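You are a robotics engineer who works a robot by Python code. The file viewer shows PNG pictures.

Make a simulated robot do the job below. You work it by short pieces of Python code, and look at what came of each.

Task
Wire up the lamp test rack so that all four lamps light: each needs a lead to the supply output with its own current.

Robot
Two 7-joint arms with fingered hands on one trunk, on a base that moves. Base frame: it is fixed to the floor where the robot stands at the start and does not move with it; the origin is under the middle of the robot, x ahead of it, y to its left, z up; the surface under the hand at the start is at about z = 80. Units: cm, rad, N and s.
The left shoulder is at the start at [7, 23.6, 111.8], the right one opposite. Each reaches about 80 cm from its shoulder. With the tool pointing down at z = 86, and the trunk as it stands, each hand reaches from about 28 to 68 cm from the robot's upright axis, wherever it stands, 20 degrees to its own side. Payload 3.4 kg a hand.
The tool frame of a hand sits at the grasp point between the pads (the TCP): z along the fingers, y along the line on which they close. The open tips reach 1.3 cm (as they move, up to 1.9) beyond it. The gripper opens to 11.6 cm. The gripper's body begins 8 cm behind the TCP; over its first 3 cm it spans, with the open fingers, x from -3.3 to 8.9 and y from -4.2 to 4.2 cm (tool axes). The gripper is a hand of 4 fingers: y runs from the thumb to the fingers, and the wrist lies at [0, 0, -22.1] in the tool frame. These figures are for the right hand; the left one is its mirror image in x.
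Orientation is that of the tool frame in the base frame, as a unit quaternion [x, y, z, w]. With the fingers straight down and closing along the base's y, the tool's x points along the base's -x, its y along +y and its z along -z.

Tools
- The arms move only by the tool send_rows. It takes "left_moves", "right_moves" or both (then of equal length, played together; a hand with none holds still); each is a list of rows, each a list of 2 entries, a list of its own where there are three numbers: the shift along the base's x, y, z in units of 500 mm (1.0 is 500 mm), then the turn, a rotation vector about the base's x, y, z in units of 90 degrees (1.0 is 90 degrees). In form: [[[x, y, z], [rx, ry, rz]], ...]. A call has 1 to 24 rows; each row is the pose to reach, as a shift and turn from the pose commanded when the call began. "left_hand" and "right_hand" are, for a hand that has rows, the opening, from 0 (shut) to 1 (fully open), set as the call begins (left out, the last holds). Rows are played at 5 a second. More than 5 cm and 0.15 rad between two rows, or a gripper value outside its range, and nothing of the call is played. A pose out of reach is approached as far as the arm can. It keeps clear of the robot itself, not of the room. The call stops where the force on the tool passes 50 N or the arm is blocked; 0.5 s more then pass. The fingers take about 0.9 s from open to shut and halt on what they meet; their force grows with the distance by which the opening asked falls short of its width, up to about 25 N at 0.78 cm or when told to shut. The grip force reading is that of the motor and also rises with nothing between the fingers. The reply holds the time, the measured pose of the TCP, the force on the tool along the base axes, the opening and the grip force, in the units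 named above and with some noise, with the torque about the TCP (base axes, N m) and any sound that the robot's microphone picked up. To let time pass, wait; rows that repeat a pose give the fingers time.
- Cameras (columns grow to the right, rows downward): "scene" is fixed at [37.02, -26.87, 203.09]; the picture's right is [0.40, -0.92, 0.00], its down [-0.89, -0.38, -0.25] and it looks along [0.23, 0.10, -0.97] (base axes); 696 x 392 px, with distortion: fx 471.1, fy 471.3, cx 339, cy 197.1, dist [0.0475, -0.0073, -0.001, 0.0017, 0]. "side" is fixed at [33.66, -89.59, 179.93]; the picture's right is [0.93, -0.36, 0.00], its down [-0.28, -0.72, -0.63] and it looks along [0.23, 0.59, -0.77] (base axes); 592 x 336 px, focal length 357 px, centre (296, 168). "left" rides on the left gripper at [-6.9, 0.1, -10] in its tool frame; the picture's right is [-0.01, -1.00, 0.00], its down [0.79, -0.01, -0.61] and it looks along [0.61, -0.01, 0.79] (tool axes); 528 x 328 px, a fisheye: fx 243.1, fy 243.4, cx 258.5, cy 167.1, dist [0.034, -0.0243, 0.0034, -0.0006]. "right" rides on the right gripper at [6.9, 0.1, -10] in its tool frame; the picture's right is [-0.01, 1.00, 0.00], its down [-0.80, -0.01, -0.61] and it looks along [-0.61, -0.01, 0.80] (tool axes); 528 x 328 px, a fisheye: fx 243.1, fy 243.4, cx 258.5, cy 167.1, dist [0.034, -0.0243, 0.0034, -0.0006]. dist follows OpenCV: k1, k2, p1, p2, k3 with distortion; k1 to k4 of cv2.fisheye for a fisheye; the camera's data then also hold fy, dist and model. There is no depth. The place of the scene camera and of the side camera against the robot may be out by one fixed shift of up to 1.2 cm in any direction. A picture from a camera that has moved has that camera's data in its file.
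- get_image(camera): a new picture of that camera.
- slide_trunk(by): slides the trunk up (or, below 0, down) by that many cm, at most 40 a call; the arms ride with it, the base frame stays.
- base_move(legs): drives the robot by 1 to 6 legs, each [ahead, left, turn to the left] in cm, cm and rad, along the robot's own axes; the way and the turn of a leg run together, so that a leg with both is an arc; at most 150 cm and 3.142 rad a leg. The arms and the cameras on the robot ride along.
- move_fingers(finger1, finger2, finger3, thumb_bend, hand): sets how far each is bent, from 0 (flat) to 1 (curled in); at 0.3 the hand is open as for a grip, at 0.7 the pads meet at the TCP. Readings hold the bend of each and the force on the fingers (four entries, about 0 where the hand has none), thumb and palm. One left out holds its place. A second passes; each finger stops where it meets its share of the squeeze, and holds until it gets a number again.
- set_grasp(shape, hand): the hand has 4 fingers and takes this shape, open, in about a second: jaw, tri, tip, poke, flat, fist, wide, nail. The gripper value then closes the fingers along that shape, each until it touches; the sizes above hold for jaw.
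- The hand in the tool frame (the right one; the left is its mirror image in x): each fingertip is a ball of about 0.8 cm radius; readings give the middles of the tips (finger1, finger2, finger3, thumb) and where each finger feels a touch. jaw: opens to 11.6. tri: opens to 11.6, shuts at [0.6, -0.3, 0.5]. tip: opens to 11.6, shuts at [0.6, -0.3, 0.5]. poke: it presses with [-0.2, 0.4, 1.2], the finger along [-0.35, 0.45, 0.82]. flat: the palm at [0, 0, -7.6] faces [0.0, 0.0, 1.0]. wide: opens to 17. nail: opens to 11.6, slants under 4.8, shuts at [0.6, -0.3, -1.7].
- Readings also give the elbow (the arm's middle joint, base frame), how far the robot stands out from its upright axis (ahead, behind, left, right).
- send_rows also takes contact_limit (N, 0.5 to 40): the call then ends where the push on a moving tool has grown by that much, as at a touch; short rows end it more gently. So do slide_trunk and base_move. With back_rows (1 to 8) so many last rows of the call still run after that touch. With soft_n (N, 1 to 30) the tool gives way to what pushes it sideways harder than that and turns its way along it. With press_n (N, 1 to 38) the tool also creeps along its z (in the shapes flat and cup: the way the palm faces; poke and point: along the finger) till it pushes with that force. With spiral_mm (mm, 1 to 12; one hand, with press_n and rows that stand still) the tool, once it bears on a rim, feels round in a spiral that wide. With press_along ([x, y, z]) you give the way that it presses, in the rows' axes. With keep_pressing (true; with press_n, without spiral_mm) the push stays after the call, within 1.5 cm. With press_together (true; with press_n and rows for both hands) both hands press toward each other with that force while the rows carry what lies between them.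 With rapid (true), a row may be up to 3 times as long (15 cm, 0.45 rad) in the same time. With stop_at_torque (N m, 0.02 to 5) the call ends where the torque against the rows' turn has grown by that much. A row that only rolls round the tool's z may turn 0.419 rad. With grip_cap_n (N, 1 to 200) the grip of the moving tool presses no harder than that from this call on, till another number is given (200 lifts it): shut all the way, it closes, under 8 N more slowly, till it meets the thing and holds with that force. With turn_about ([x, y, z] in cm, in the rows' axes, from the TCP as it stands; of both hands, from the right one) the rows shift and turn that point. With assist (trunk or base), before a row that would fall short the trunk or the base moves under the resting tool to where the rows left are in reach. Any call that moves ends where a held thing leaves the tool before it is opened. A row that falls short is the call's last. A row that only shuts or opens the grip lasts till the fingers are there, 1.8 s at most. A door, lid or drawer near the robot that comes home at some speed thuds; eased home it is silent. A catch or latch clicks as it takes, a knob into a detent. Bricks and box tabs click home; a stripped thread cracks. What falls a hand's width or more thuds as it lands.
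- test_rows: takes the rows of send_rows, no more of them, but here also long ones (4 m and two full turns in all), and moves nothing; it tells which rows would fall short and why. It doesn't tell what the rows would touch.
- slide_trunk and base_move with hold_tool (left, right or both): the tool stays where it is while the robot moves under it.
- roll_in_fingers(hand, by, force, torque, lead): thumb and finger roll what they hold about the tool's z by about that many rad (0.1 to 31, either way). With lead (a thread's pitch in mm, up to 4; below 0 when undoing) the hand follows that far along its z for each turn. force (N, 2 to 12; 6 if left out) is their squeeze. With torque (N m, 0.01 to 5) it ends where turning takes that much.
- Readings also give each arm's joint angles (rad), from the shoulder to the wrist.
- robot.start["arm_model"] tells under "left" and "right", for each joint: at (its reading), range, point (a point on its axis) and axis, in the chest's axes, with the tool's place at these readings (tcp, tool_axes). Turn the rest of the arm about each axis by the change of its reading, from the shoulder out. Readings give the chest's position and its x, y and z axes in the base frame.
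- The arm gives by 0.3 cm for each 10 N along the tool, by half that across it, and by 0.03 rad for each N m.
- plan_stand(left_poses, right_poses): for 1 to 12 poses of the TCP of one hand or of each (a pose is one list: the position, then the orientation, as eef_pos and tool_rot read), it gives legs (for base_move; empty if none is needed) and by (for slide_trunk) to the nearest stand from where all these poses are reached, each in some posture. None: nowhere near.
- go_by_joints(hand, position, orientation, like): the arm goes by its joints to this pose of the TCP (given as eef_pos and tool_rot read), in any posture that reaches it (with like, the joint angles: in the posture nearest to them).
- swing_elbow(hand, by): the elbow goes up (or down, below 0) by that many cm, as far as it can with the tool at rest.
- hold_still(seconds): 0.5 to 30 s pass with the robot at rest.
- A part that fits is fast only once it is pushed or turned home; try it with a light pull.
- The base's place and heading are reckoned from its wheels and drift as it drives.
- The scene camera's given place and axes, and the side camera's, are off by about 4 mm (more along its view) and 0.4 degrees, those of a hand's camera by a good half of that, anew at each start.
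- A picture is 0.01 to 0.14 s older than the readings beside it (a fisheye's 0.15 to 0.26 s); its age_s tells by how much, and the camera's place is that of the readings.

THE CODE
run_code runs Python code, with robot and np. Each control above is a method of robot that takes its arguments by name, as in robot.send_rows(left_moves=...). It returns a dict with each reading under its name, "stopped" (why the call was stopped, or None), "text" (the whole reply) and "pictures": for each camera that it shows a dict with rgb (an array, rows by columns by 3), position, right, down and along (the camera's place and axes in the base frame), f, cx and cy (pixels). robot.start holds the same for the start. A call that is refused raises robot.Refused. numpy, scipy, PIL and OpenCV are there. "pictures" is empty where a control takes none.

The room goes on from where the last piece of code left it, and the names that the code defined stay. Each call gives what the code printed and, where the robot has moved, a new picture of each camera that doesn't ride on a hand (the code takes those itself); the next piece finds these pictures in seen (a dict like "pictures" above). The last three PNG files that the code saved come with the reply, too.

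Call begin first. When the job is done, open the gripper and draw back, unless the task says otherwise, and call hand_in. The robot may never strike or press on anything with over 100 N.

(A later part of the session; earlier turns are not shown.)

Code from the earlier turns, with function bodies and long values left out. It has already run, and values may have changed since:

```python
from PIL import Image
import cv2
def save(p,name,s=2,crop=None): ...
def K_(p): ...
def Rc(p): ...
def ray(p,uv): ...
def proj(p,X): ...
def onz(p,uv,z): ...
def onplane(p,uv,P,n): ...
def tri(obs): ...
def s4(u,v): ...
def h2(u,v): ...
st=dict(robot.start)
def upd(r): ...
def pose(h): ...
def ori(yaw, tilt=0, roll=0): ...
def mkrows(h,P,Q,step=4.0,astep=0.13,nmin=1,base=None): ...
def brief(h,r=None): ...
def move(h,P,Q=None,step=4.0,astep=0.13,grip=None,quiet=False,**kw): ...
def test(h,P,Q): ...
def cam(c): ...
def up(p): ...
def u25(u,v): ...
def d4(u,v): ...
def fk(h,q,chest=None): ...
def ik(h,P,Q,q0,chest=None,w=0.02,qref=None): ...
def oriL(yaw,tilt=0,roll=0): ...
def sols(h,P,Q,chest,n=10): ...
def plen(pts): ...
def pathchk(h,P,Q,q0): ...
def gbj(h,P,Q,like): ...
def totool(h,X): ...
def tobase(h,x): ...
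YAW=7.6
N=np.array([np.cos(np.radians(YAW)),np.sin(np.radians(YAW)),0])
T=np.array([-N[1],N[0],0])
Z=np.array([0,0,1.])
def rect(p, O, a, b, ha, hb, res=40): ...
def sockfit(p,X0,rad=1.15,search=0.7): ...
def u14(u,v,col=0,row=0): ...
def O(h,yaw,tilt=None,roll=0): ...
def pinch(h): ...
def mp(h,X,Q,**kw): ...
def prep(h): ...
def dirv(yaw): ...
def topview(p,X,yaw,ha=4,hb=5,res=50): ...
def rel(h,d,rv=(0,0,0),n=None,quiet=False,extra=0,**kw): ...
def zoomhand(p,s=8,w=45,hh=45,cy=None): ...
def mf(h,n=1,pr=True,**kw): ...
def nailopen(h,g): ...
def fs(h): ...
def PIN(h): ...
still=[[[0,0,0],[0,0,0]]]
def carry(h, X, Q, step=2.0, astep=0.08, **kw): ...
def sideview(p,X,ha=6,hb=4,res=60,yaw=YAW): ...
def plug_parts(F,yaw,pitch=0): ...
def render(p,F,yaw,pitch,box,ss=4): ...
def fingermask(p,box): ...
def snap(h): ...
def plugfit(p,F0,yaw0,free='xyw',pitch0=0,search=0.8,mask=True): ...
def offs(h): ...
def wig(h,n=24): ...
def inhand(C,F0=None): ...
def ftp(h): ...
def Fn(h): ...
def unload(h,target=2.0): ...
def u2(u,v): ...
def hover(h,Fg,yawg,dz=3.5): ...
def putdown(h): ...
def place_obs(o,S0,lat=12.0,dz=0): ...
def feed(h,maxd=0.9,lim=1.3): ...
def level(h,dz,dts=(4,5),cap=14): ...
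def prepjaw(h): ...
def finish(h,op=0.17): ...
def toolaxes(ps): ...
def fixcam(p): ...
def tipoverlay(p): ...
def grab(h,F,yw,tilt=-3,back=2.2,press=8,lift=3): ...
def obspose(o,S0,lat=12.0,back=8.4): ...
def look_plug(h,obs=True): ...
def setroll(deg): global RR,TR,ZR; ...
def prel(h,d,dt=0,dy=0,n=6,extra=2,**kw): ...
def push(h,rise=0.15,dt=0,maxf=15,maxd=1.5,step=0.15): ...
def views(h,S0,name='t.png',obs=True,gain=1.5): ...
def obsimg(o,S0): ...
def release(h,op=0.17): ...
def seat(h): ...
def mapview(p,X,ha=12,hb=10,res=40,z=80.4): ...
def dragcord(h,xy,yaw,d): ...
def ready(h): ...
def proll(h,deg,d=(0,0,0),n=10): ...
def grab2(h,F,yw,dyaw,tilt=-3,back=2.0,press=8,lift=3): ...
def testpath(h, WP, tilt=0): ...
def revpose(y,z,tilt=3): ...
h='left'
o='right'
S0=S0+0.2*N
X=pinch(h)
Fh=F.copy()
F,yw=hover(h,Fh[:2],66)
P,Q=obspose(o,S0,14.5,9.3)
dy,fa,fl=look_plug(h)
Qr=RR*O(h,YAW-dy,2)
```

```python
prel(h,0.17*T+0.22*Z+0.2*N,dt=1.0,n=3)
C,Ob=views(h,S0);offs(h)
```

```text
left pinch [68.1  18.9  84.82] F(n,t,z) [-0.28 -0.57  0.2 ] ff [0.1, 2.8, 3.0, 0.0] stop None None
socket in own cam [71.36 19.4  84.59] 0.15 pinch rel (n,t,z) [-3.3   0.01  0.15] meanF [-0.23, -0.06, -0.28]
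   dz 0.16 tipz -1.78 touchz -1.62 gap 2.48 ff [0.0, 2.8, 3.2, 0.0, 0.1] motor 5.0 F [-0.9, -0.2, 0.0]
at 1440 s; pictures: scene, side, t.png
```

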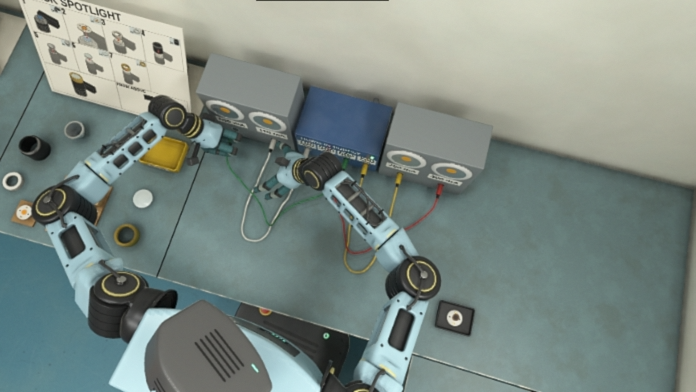

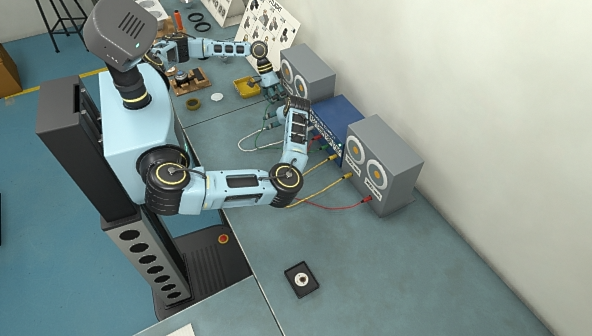

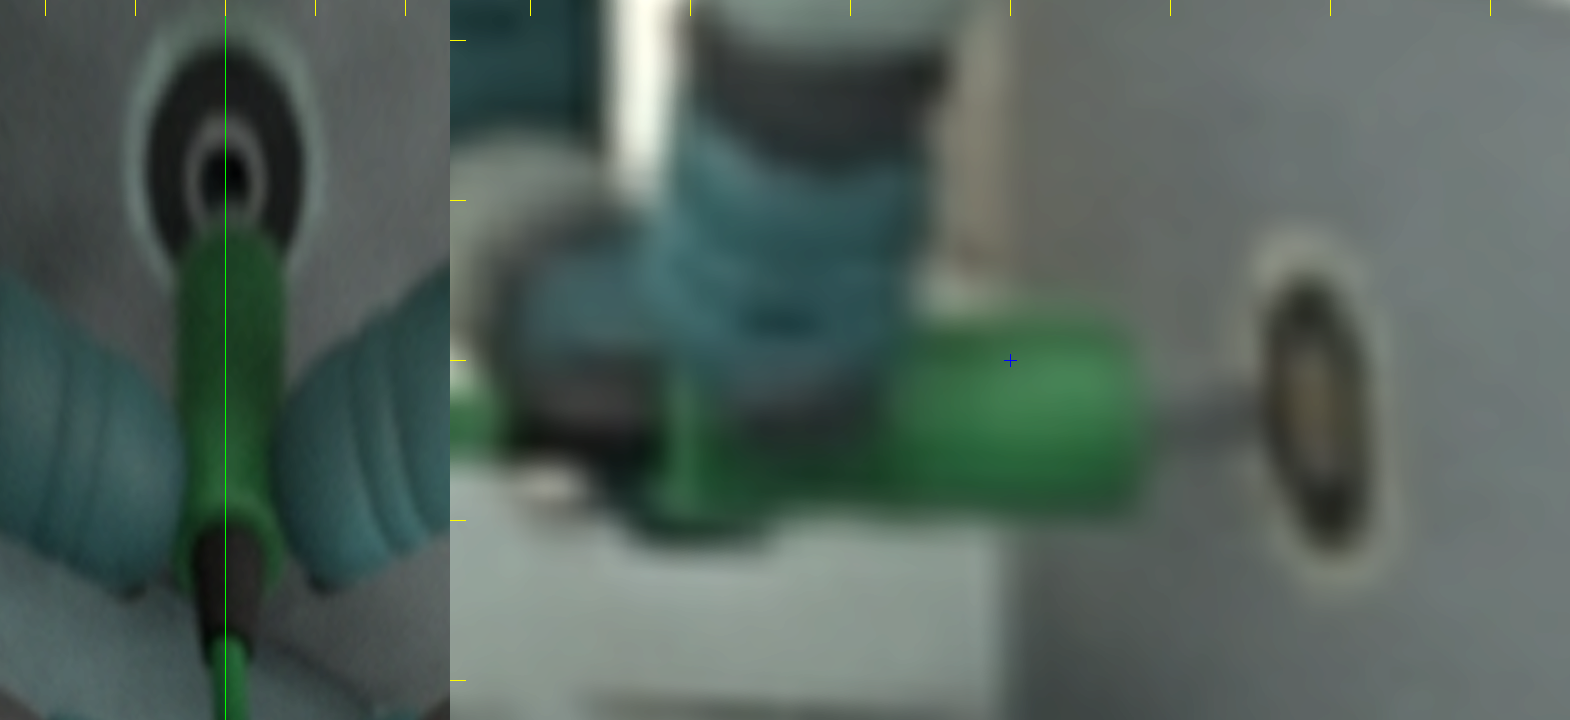

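```python
prel(h,0.03*TR+0.15*N,n=1,extra=1)
feed(h,maxd=0.7,lim=0.7);offs(h)
upd(robot.send_rows(**{h+'_moves':still*2,h+'_hand':0.0},grip_cap_n=10));offs(h)
ok=False
if min(st[h+'_finger forces'][1:3])>5:
    ok=push(h,rise=0.0,dt=0,step=0.22,maxd=0.43);offs(h)
    if not ok and min(st[h+'_finger forces'][1:3])>5:
        upd(robot.send_rows(**{h+'_moves':still*2,h+'_hand':0.0},grip_cap_n=15));offs(h)
        if min(st[h+'_finger forces'][1:3])>6:
            ok=push(h,rise=0.04,dt=1.0,step=0.22,maxd=1.0);offs(h)
if ok: seat(h)
C,Ob=views(h,S0)
```

```text
left pinch [68.21 18.96 84.72] F(n,t,z) [-0.7  0.8 -0.1] ff [0.0, 2.8, 3.0, 0.1] stop None None
fed 0.5 [-0.2, 0.4, 0.0, -0.4, -2.0]
   F [-1.99  0.14 -0.32] M about pinch (Ncm) [-0.33  3.7   1.89] tilt 2.8
   dz 0.16 tipz -1.78 touchz -1.63 gap 2.48 ff [0.0, 2.7, 3.6, 0.0, 0.0] motor 4.7 F [-2.2, 0.4, -1.1]
   dz 0.18 tipz -1.86 touchz -1.69 gap 2.3 ff [0.0, 6.2, 6.6, 0.1, 0.0] motor 9.9 F [-1.5, 0.5, -0.4]
0.22 F [-3.73  0.6   0.05] Mt -1.2 Mz 1.1 ff [6.2, 7.0] motor 10.1 None None
0.44 F [-6.37  0.04  0.12] Mt 0.7 Mz 1.5 ff [6.6, 6.9] motor 9.9 None None
   dz 0.16 tipz -1.84 touchz -1.69 gap 2.12 ff [0.1, 6.6, 6.9, 0.1, 0.0] motor 9.9 F [-6.5, 0.3, 0.9]
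   dz 0.13 tipz -1.84 touchz -1.71 gap 2.12 ff [0.0, 10.3, 11.0, 0.0, 0.1] motor 15.0 F [-6.2, -0.7, -0.2]
0.22 F [-9.68 -0.19  0.28] Mt 4.9 Mz 1.6 ff [10.7, 11.1] motor 15.0 None None
0.44 F [-10.15  -0.11   0.21] Mt 5.5 Mz 0.2 ff [10.4, 10.9] motor 14.6 None None
0.66 F [-9.02  0.35  0.4 ] Mt -2.9 Mz -0.9 ff [10.5, 11.1] motor 14.9 snap None
   dz 0.13 tipz -1.84 touchz -1.71 gap 2.12 ff [0.0, 10.5, 11.1, 0.0, 0.0] motor 14.9 F [-8.9, -1.0, 1.6]
left pinch [69.35 19.21 84.75] F(n,t,z) [-12.87  -0.4    0.3 ] ff [0.1, 10.4, 10.9, 0.1] stop None None
left pinch [69.37 19.2  84.74] F(n,t,z) [-14.75   1.36   0.5 ] ff [0.0, 10.7, 11.8, 0.1] stop None None
left pinch [69.4  19.2  84.74] F(n,t,z) [-16.91   1.05  -0.2 ] ff [0.0, 10.5, 11.9, 0.0] stop None None
   F [-16.8    0.41   0.7 ] M about pinch (Ncm) [-2.46  2.38  5.39] tilt 3.6
left pinch [69.38 19.23 84.8 ] F(n,t,z) [-9.48  0.76  0.5 ] ff [0.0, 7.3, 8.2, 0.0] stop None None
left pinch [69.51 19.38 84.8 ] F(n,t,z) [-0.94  0.53  1.5 ] ff [0.1, 4.4, 4.4, 0.1] stop None None
left pinch [69.49 19.35 84.82] F(n,t,z) [0.69 1.42 0.8 ] ff [0.0, 3.4, 4.3, 0.0] stop None None
   F [ 0.45  0.88 -0.16] M about pinch (Ncm) [-2.    2.49  0.87] tilt 3.8
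socket in own cam [71.37 19.34 84.67] 0.71 pinch rel (n,t,z) [-1.87  0.25  0.15] meanF [0.89, 1.2, 0.16]
at 1458 s; pictures: scene, side, t.png
```

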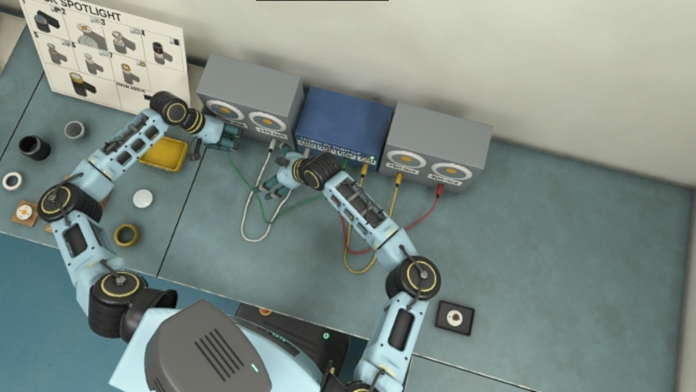

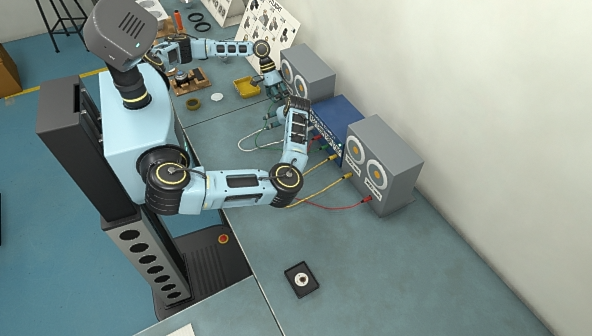

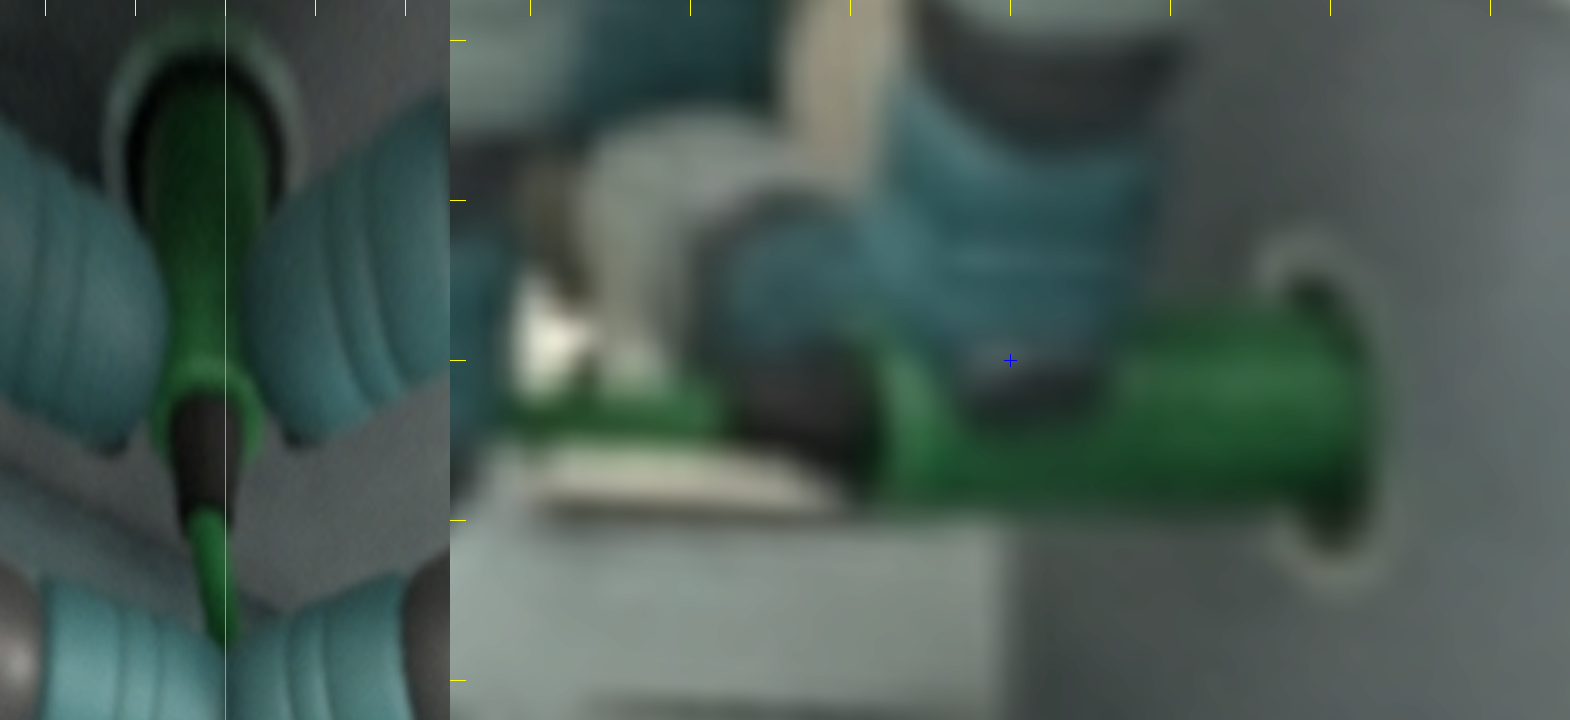

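```python
prel(h,-0.12*N,n=1,extra=3);ftp(h);prel(h,0.12*N,n=1,extra=1)
upd(robot.send_rows(**{h+'_moves':still*4,h+'_hand':0.17},grip_cap_n=5));print('open',st[h+'_finger forces'],st[h+'_ft_force'])
rel(h,3*ZR-0.5*N,n=4);rel(h,[0,0,3]-5*N,n=4)
setroll(0)
move(o,pose(o)[0]+[-4,-6,6],pose(o)[1],quiet=True)
move(o,[55,-34,97],O(o,YAW,38),quiet=True)
upd(robot.send_rows(left_moves=still*1,grip_cap_n=200));upd(robot.set_grasp(shape='jaw',hand=h))
move(h,[54,14,97],O(h,YAW,38),quiet=True)
C=snap(h);C2=cam(o)
Image.fromarray(np.hstack([cv2.resize(up(C),(924,574),interpolation=cv2.INTER_CUBIC),cv2.resize(up(C2),(924,574),interpolation=cv2.INTER_CUBIC)])).save('t.png')
S=cam('scene');save(S,'t0.png',4,(190,50,510,300))
```

```text
left pinch [69.22 19.17 84.86] F(n,t,z) [ 3.58  1.14 -0.3 ] ff [0.1, 3.1, 3.3, 0.0] stop None None
   F [3.44 1.04 0.24] M about pinch (Ncm) [1.39 1.96 0.39] tilt 3.7
left pinch [69.26 19.18 84.87] F(n,t,z) [0.48 1.35 0.1 ] ff [0.0, 2.7, 3.6, 0.1] stop None None
open [0.0, 0.0, 0.0, 0.0, 0.0, 0.0] [0.2, -0.8, 0.4]
left pinch [68.68 20.53 87.44] F [0.2, -0.3, 0.4] ff [0.0, 0.1, 0.0, 0.0, 0.1, 0.1] stop None
left pinch [63.83 19.88 90.44] F [-0.2, 0.5, -0.2] ff [0.0, 0.1, 0.0, 0.1, 0.1, 0.1] stop None
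at 1471 s; pictures: scene, side, t.png, t0.png
```

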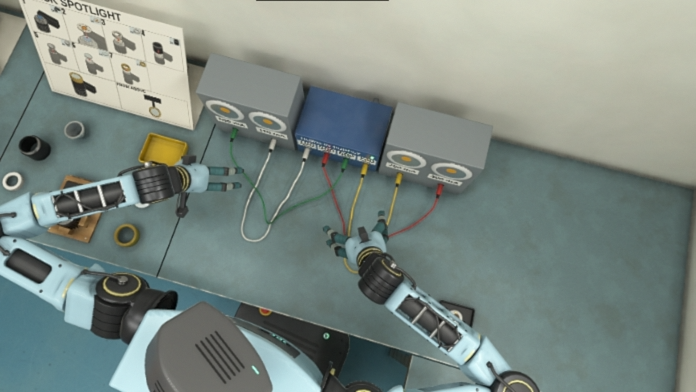

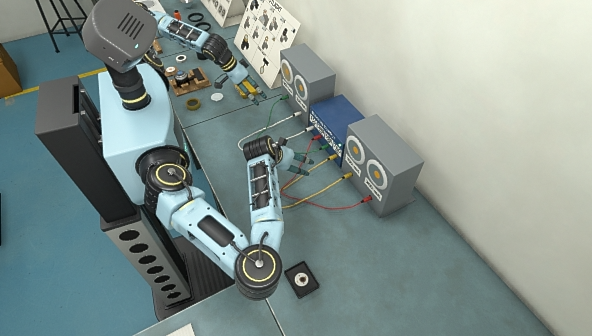

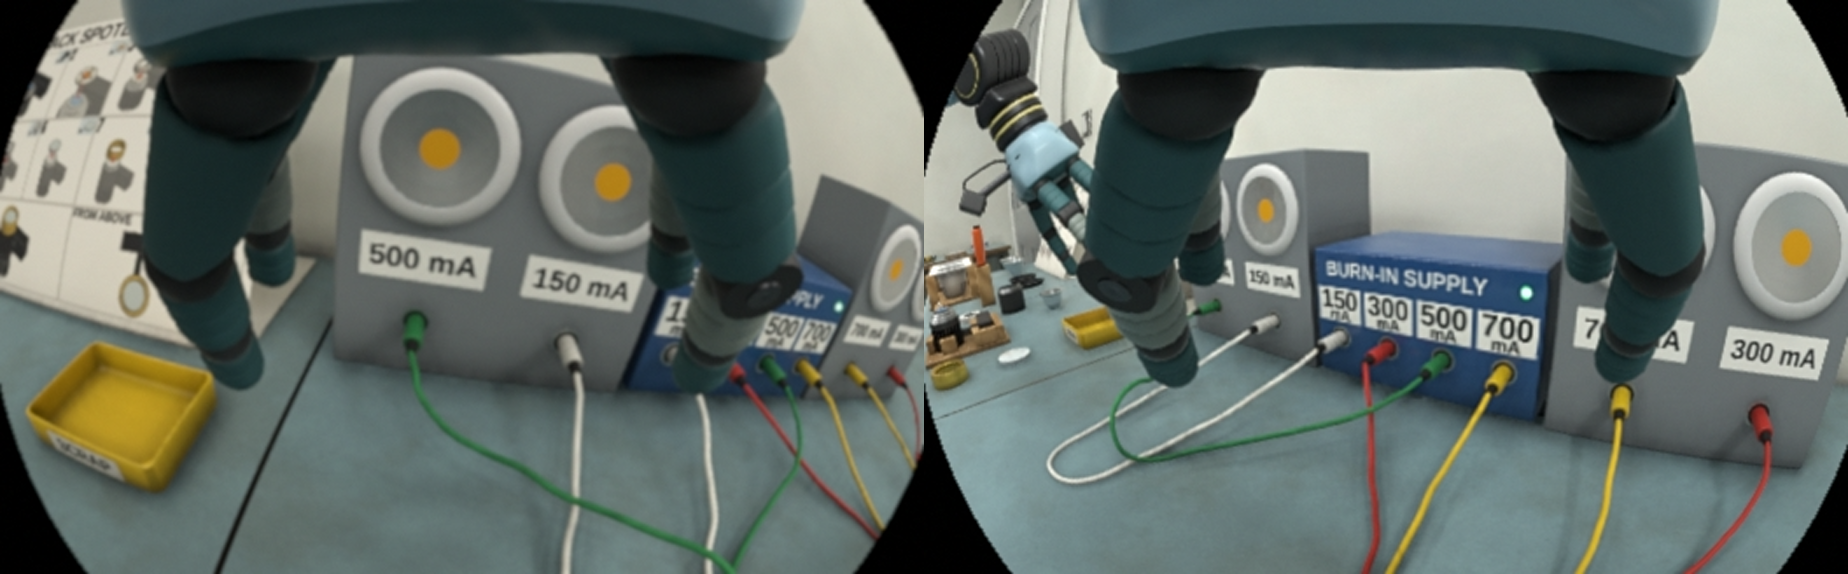

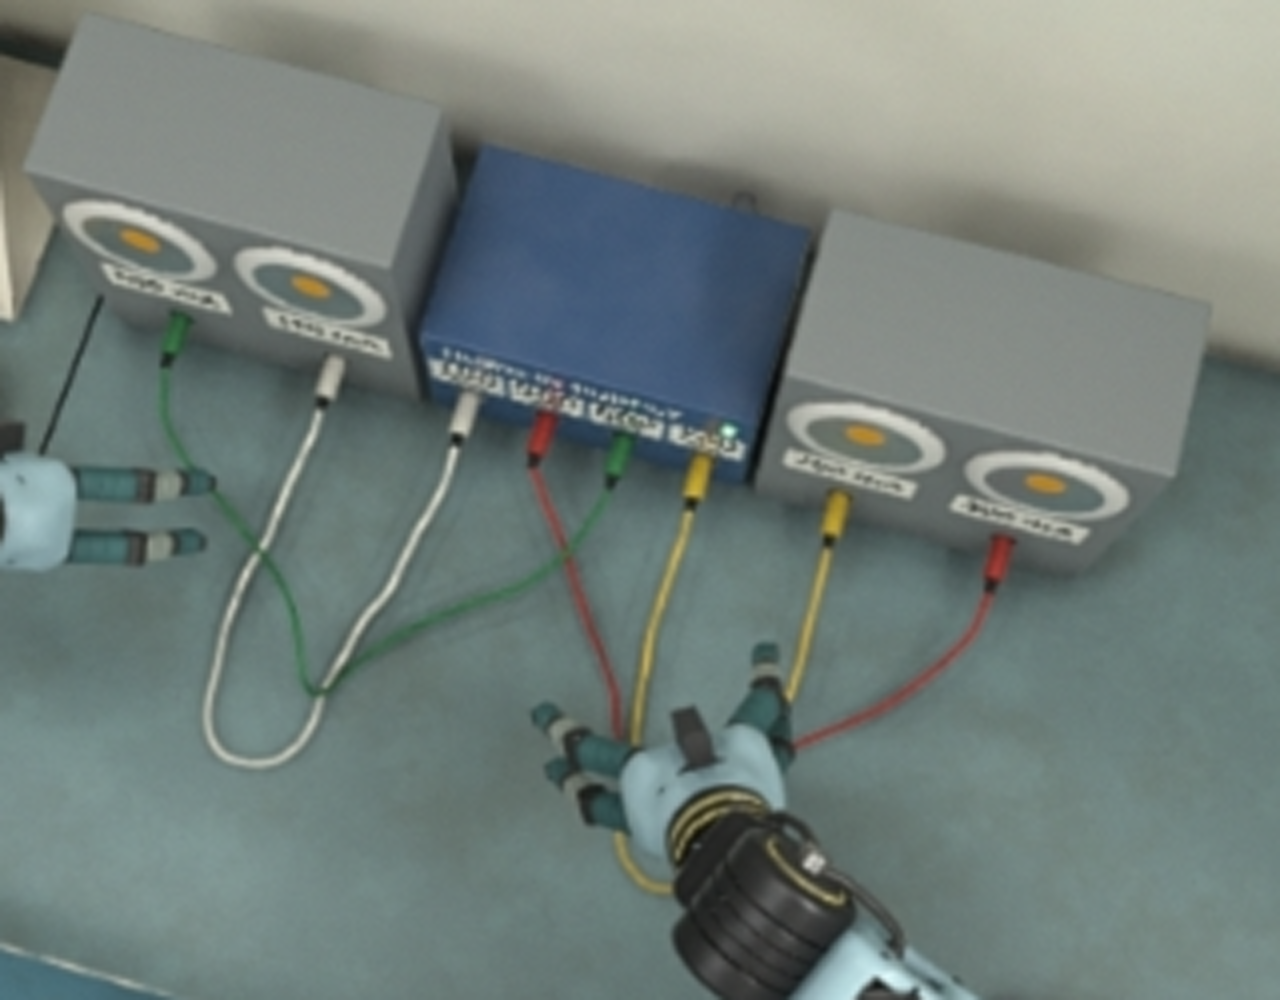

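```python
S0p=robot.start['pictures']['scene'];S=cam('scene')
for name,(u,v) in dict(L500=(225,110),L150=(267,122),L700=(406,159),L300=(451,171)).items():
    print(name,S0p['rgb'][v-1:v+1,u-2:u+2].reshape(-1,3).mean(0).round(),S['rgb'][v-1:v+1,u-2:u+2].reshape(-1,3).mean(0).round())
a=cv2.resize(S0p['rgb'][50:220,190:510],None,fx=3,fy=3,interpolation=cv2.INTER_CUBIC);b=cv2.resize(S['rgb'][50:220,190:510],None,fx=3,fy=3,interpolation=cv2.INTER_CUBIC)
Image.fromarray(np.vstack([a,b])).save('t0.png')
h='right';o='left'
Q=O(h,YAW,10);P=np.array([74,-10,106.]);test(h,P,Q)
move(h,[60,-14,107],Q,quiet=True);move(h,P,Q,contact_limit=4)
C=snap(h);Image.fromarray(cv2.resize(up(C),(1584,984),interpolation=cv2.INTER_CUBIC)).save('t.png')
```

```text
L500 [169. 131.  58.] [168. 132.  58.]
L150 [157. 124.  58.] [166. 131.  59.]
L700 [175. 134.  54.] [174. 134.  52.]
L300 [174. 135.  56.] [171. 131.  53.]
every row is in reach
right fingertips at the last pose, as now bent (base frame): [[71.3, -3.7, 105.2], [75.0, -3.2, 105.9], [76.8, -16.2, 105.9], [73.1, -16.7, 105.2]]
right p [ 74.    -9.84 106.2 ] z [ 0.17  0.02 -0.98] y [-0.13  0.99 -0.  ] F [-0.5, 0.0, 0.3] w 11.48 ff 0.0 stop None t 1479.0
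at 1480 s; pictures: scene, side, t0.png, t.png
```

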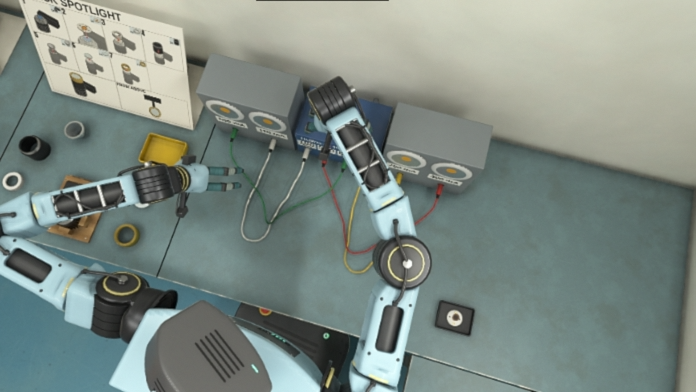

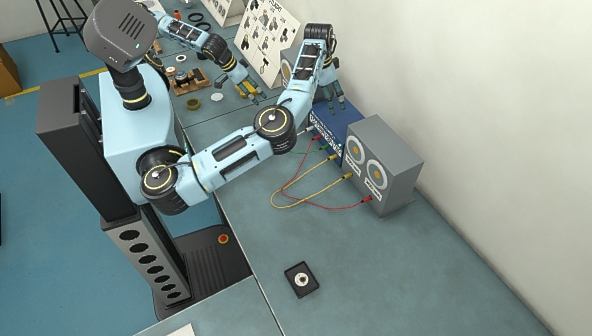

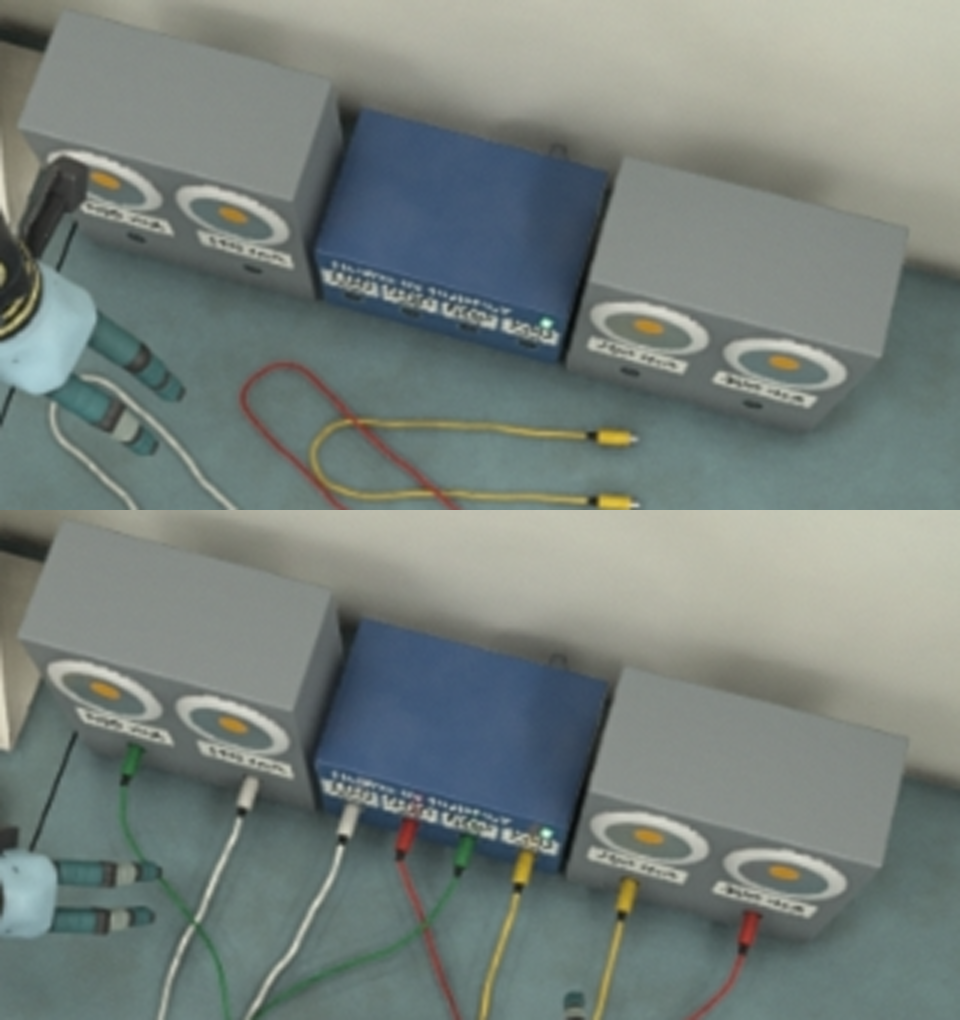

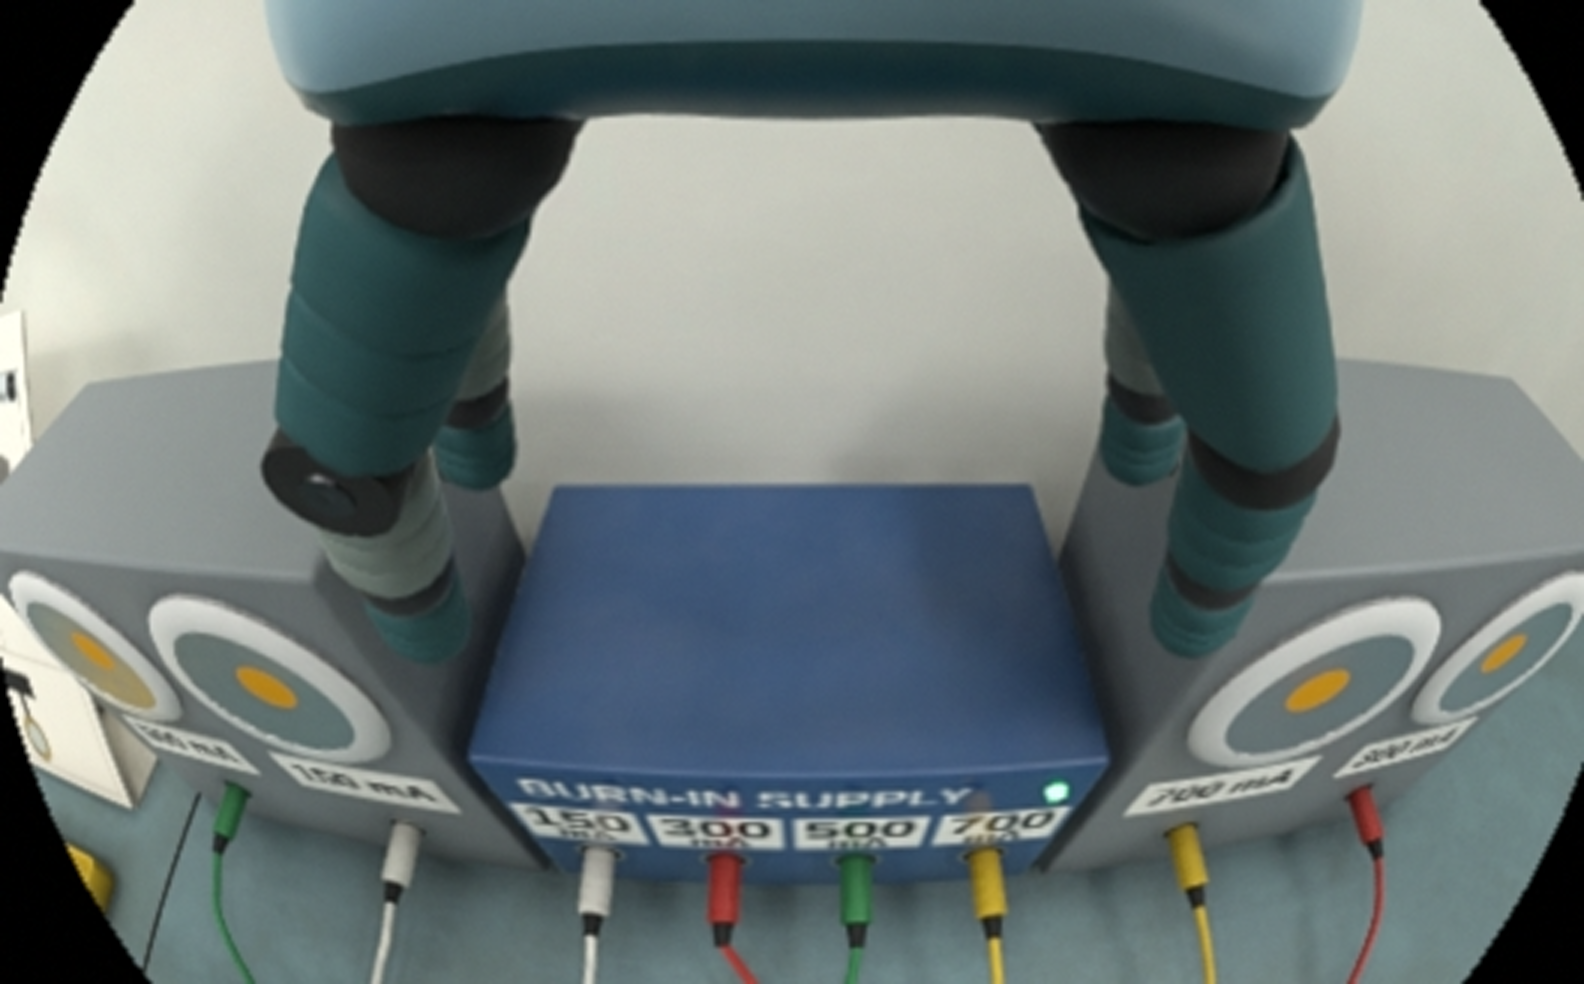

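```python
def avg(h,n=4):
    C=snap(h);acc=[C['rgb'].astype(float)]+[cam(h)['rgb'].astype(float) for i in range(n-1)];C['rgb']=np.mean(acc,0).astype(np.uint8);return C
SK=dict(L500=[71.37,19.34],L150=[72.75,8.4],S150=[74.0,-0.95],S300=[74.74,-6.35],S500=[75.45,-11.8],S700=[76.15,-17.25],L700=[77.4,-26.55],L300=[78.85,-37.4])
move(h,[66,-12,104],O(h,YAW,0),quiet=True)
ims={}
for k in ['L300','L700','S700','S500','S300','S150']:
    X=np.array(SK[k]+[84.6])
    move(h,X-4.6*N+[0,0,3.6],O(h,YAW,0),quiet=True,contact_limit=4) if k!='L300' else (move(h,X-9*N+[0,0,9],O(h,YAW,0),quiet=True),move(h,X-5.6*N+[0,0,3.6],O(h,YAW,0),quiet=True,contact_limit=4)) if False else None
    break
print(pose(h)[0],pose(o)[0])
```

```text
[ 66.18 -12.02 104.02] [56.64 15.51 94.52]
at 1481 s; pictures: scene, side
```

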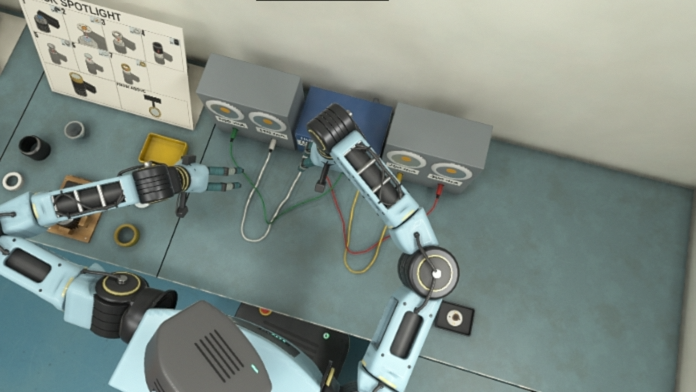

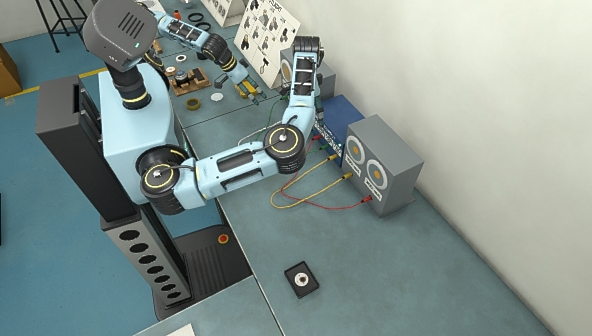

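```python
move(o,[50,30,103],O(o,YAW,25),quiet=True)
ims={};PIC={}
first=True
for k in ['L300','L700','S700','S500','S300','S150','L150','L500']:
    X=np.array(SK[k]+[84.6])
    P,Q=obspose(h,X,4.0,9.6);P=P+[0,0,3.8]
    if first:
        move(h,[60,-30,99],O(h,45,20),quiet=True);move(h,P+[0,0,3]-2*N,Q,quiet=True);first=False
    r=move(h,P,Q,quiet=True,contact_limit=4)
    if r['stopped']: print(k,r['stopped']);break
    C=avg(h);PIC[k]=C
    Xs,uv,c=sockfit(C,X,search=0.5)
    im=sideview(C,X-1.8*N,3,1.5,130);cv2.putText(im,k,(25,40),0,1.0,(255,255,0),2);ims[k]=im
ks=list(ims)
Image.fromarray(np.clip(1.4*np.vstack([np.hstack([ims[a],ims[b]]) for a,b in zip(ks[::2],ks[1::2])]),0,255).astype(np.uint8)).save('t.png')
```

```text
at 1519 s; pictures: scene, side, t.png
```

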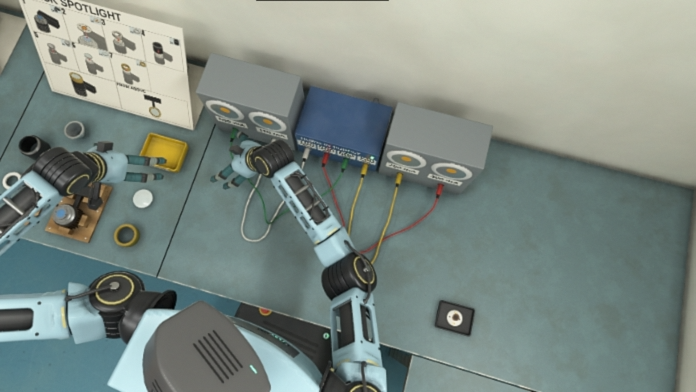

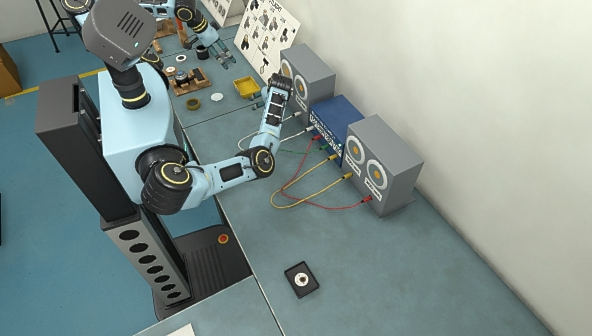

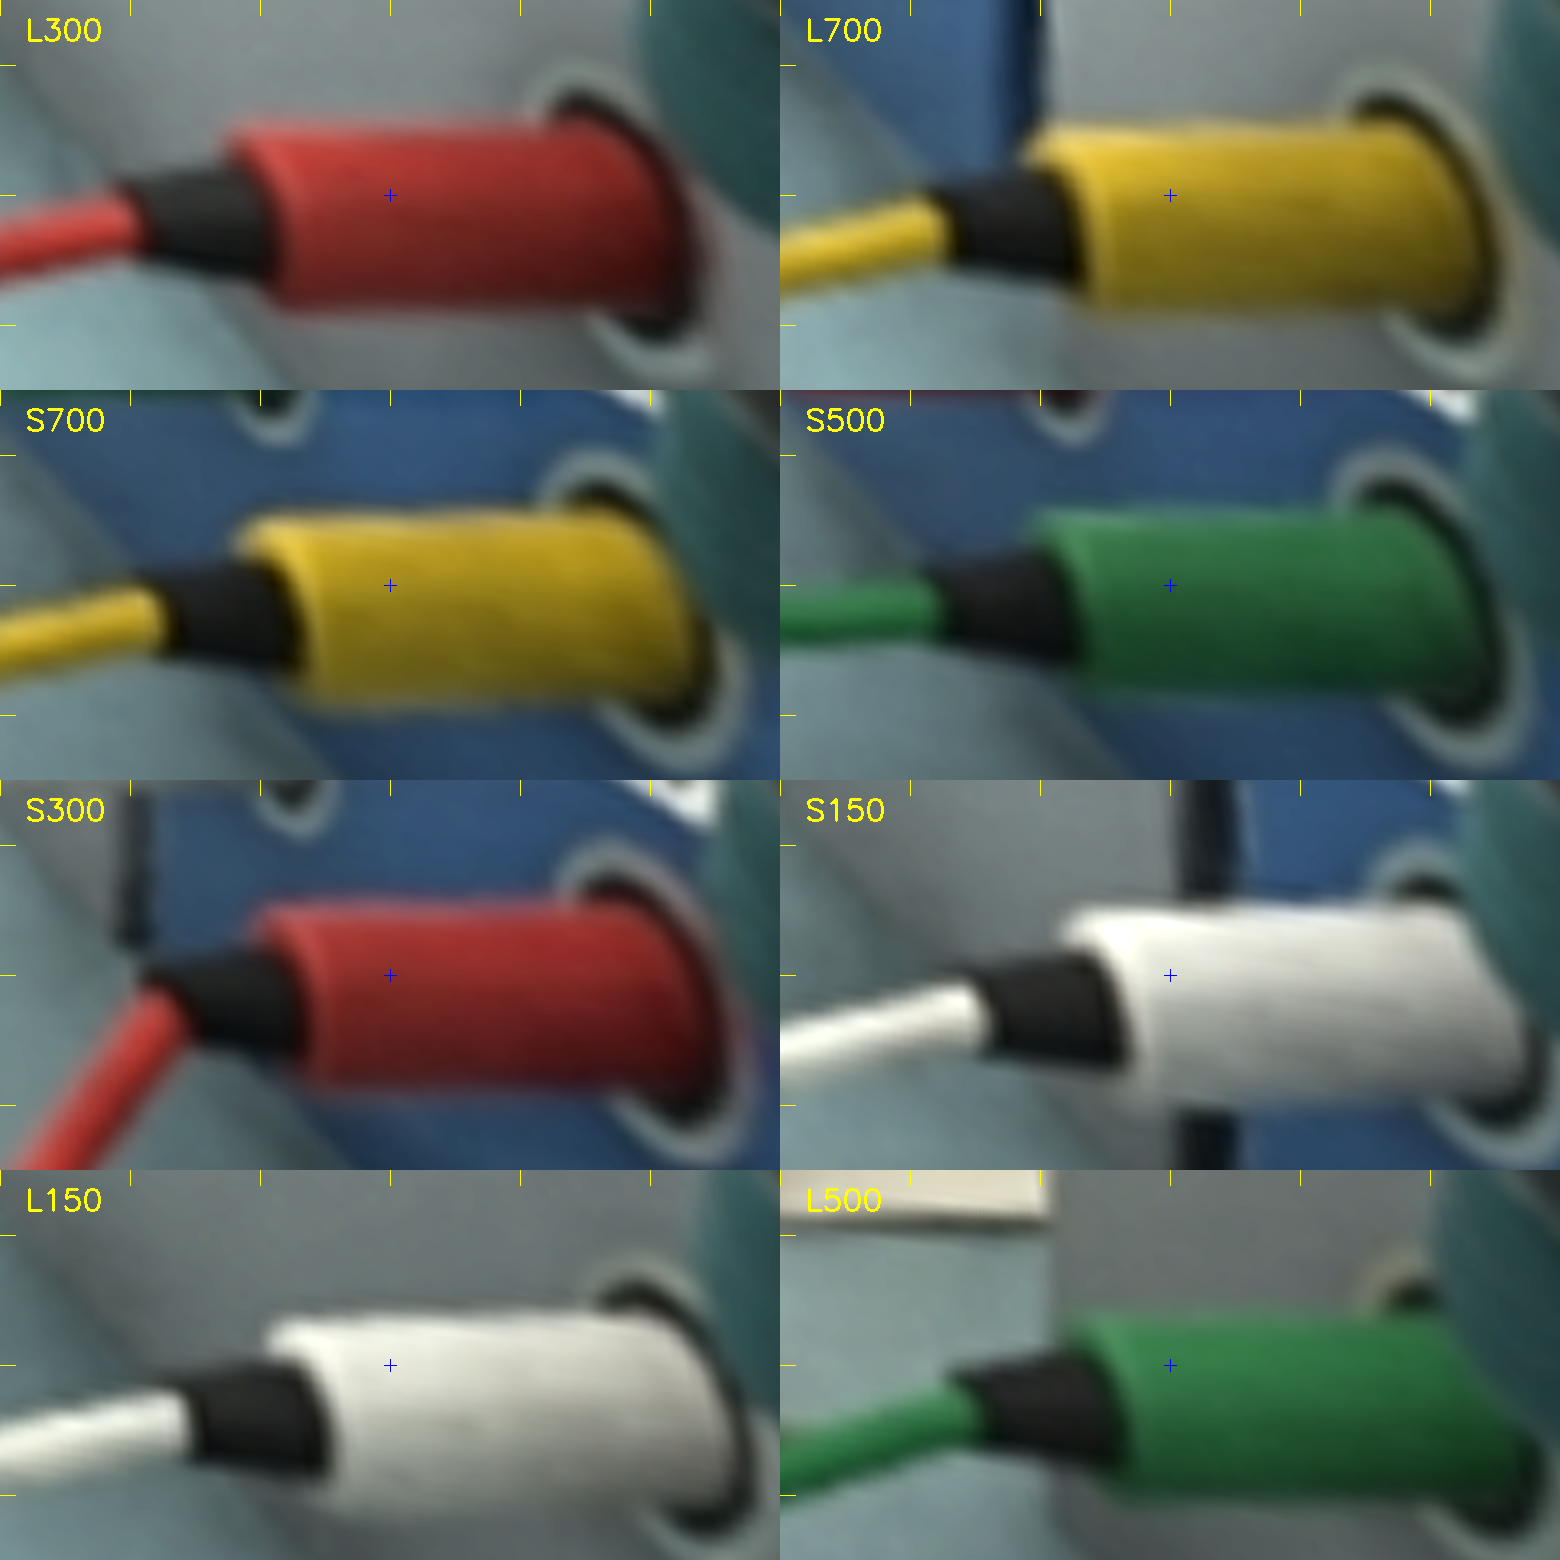

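```python
rel(h,-4*N+[0,0,7],n=4,quiet=True)
move(h,[58,-12,102],O(h,50,30),quiet=True)
move(h,[54,-36,103],O(h,YAW,25),quiet=True)
move(o,[54,16,104],O(o,YAW,25),quiet=True)
upd(robot.send_rows(left_moves=still*3,right_moves=still*3,left_hand=1.0,right_hand=1.0))
r=upd(robot.base_move(legs=[[-10,0,0]]));print(r['stopped'])
r=upd(robot.hold_still(seconds=15));print(r.get('heard'),pose('left')[0],pose('right')[0],st['left_ft_force'],st['right_ft_force'])
S=cam('scene');D=cam('side')
for name,(u,v) in dict(L500=(225,110),L150=(267,122),L700=(406,159),L300=(451,171)).items():
    print(name,S0p['rgb'][v-1:v+1,u-2:u+2].reshape(-1,3).mean(0).round(),S['rgb'][v-1:v+1,u-2:u+2].reshape(-1,3).mean(0).round())
Image.fromarray(cv2.resize(np.vstack([S0p['rgb'],S['rgb']]),None,fx=2,fy=2,interpolation=cv2.INTER_CUBIC)).save('t0.png')
C=cam('left');C2=cam('right')
Image.fromarray(np.hstack([cv2.resize(up(C),(924,574),interpolation=cv2.INTER_CUBIC),cv2.resize(up(C2),(924,574),interpolation=cv2.INTER_CUBIC)])).save('t.png')
```

```text
None
None [ 43.86  16.27 104.03] [ 44.77 -33.78 102.98] [-0.2, 0.2, 0.5] [0.6, -0.2, -0.7]
L500 [169. 131.  58.] [170. 133.  60.]
L150 [157. 124.  58.] [166. 132.  61.]
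L700 [175. 134.  54.] [174. 135.  53.]
L300 [174. 135.  56.] [172. 133.  54.]
at 1545 s; pictures: scene, side, t0.png, t.png
```

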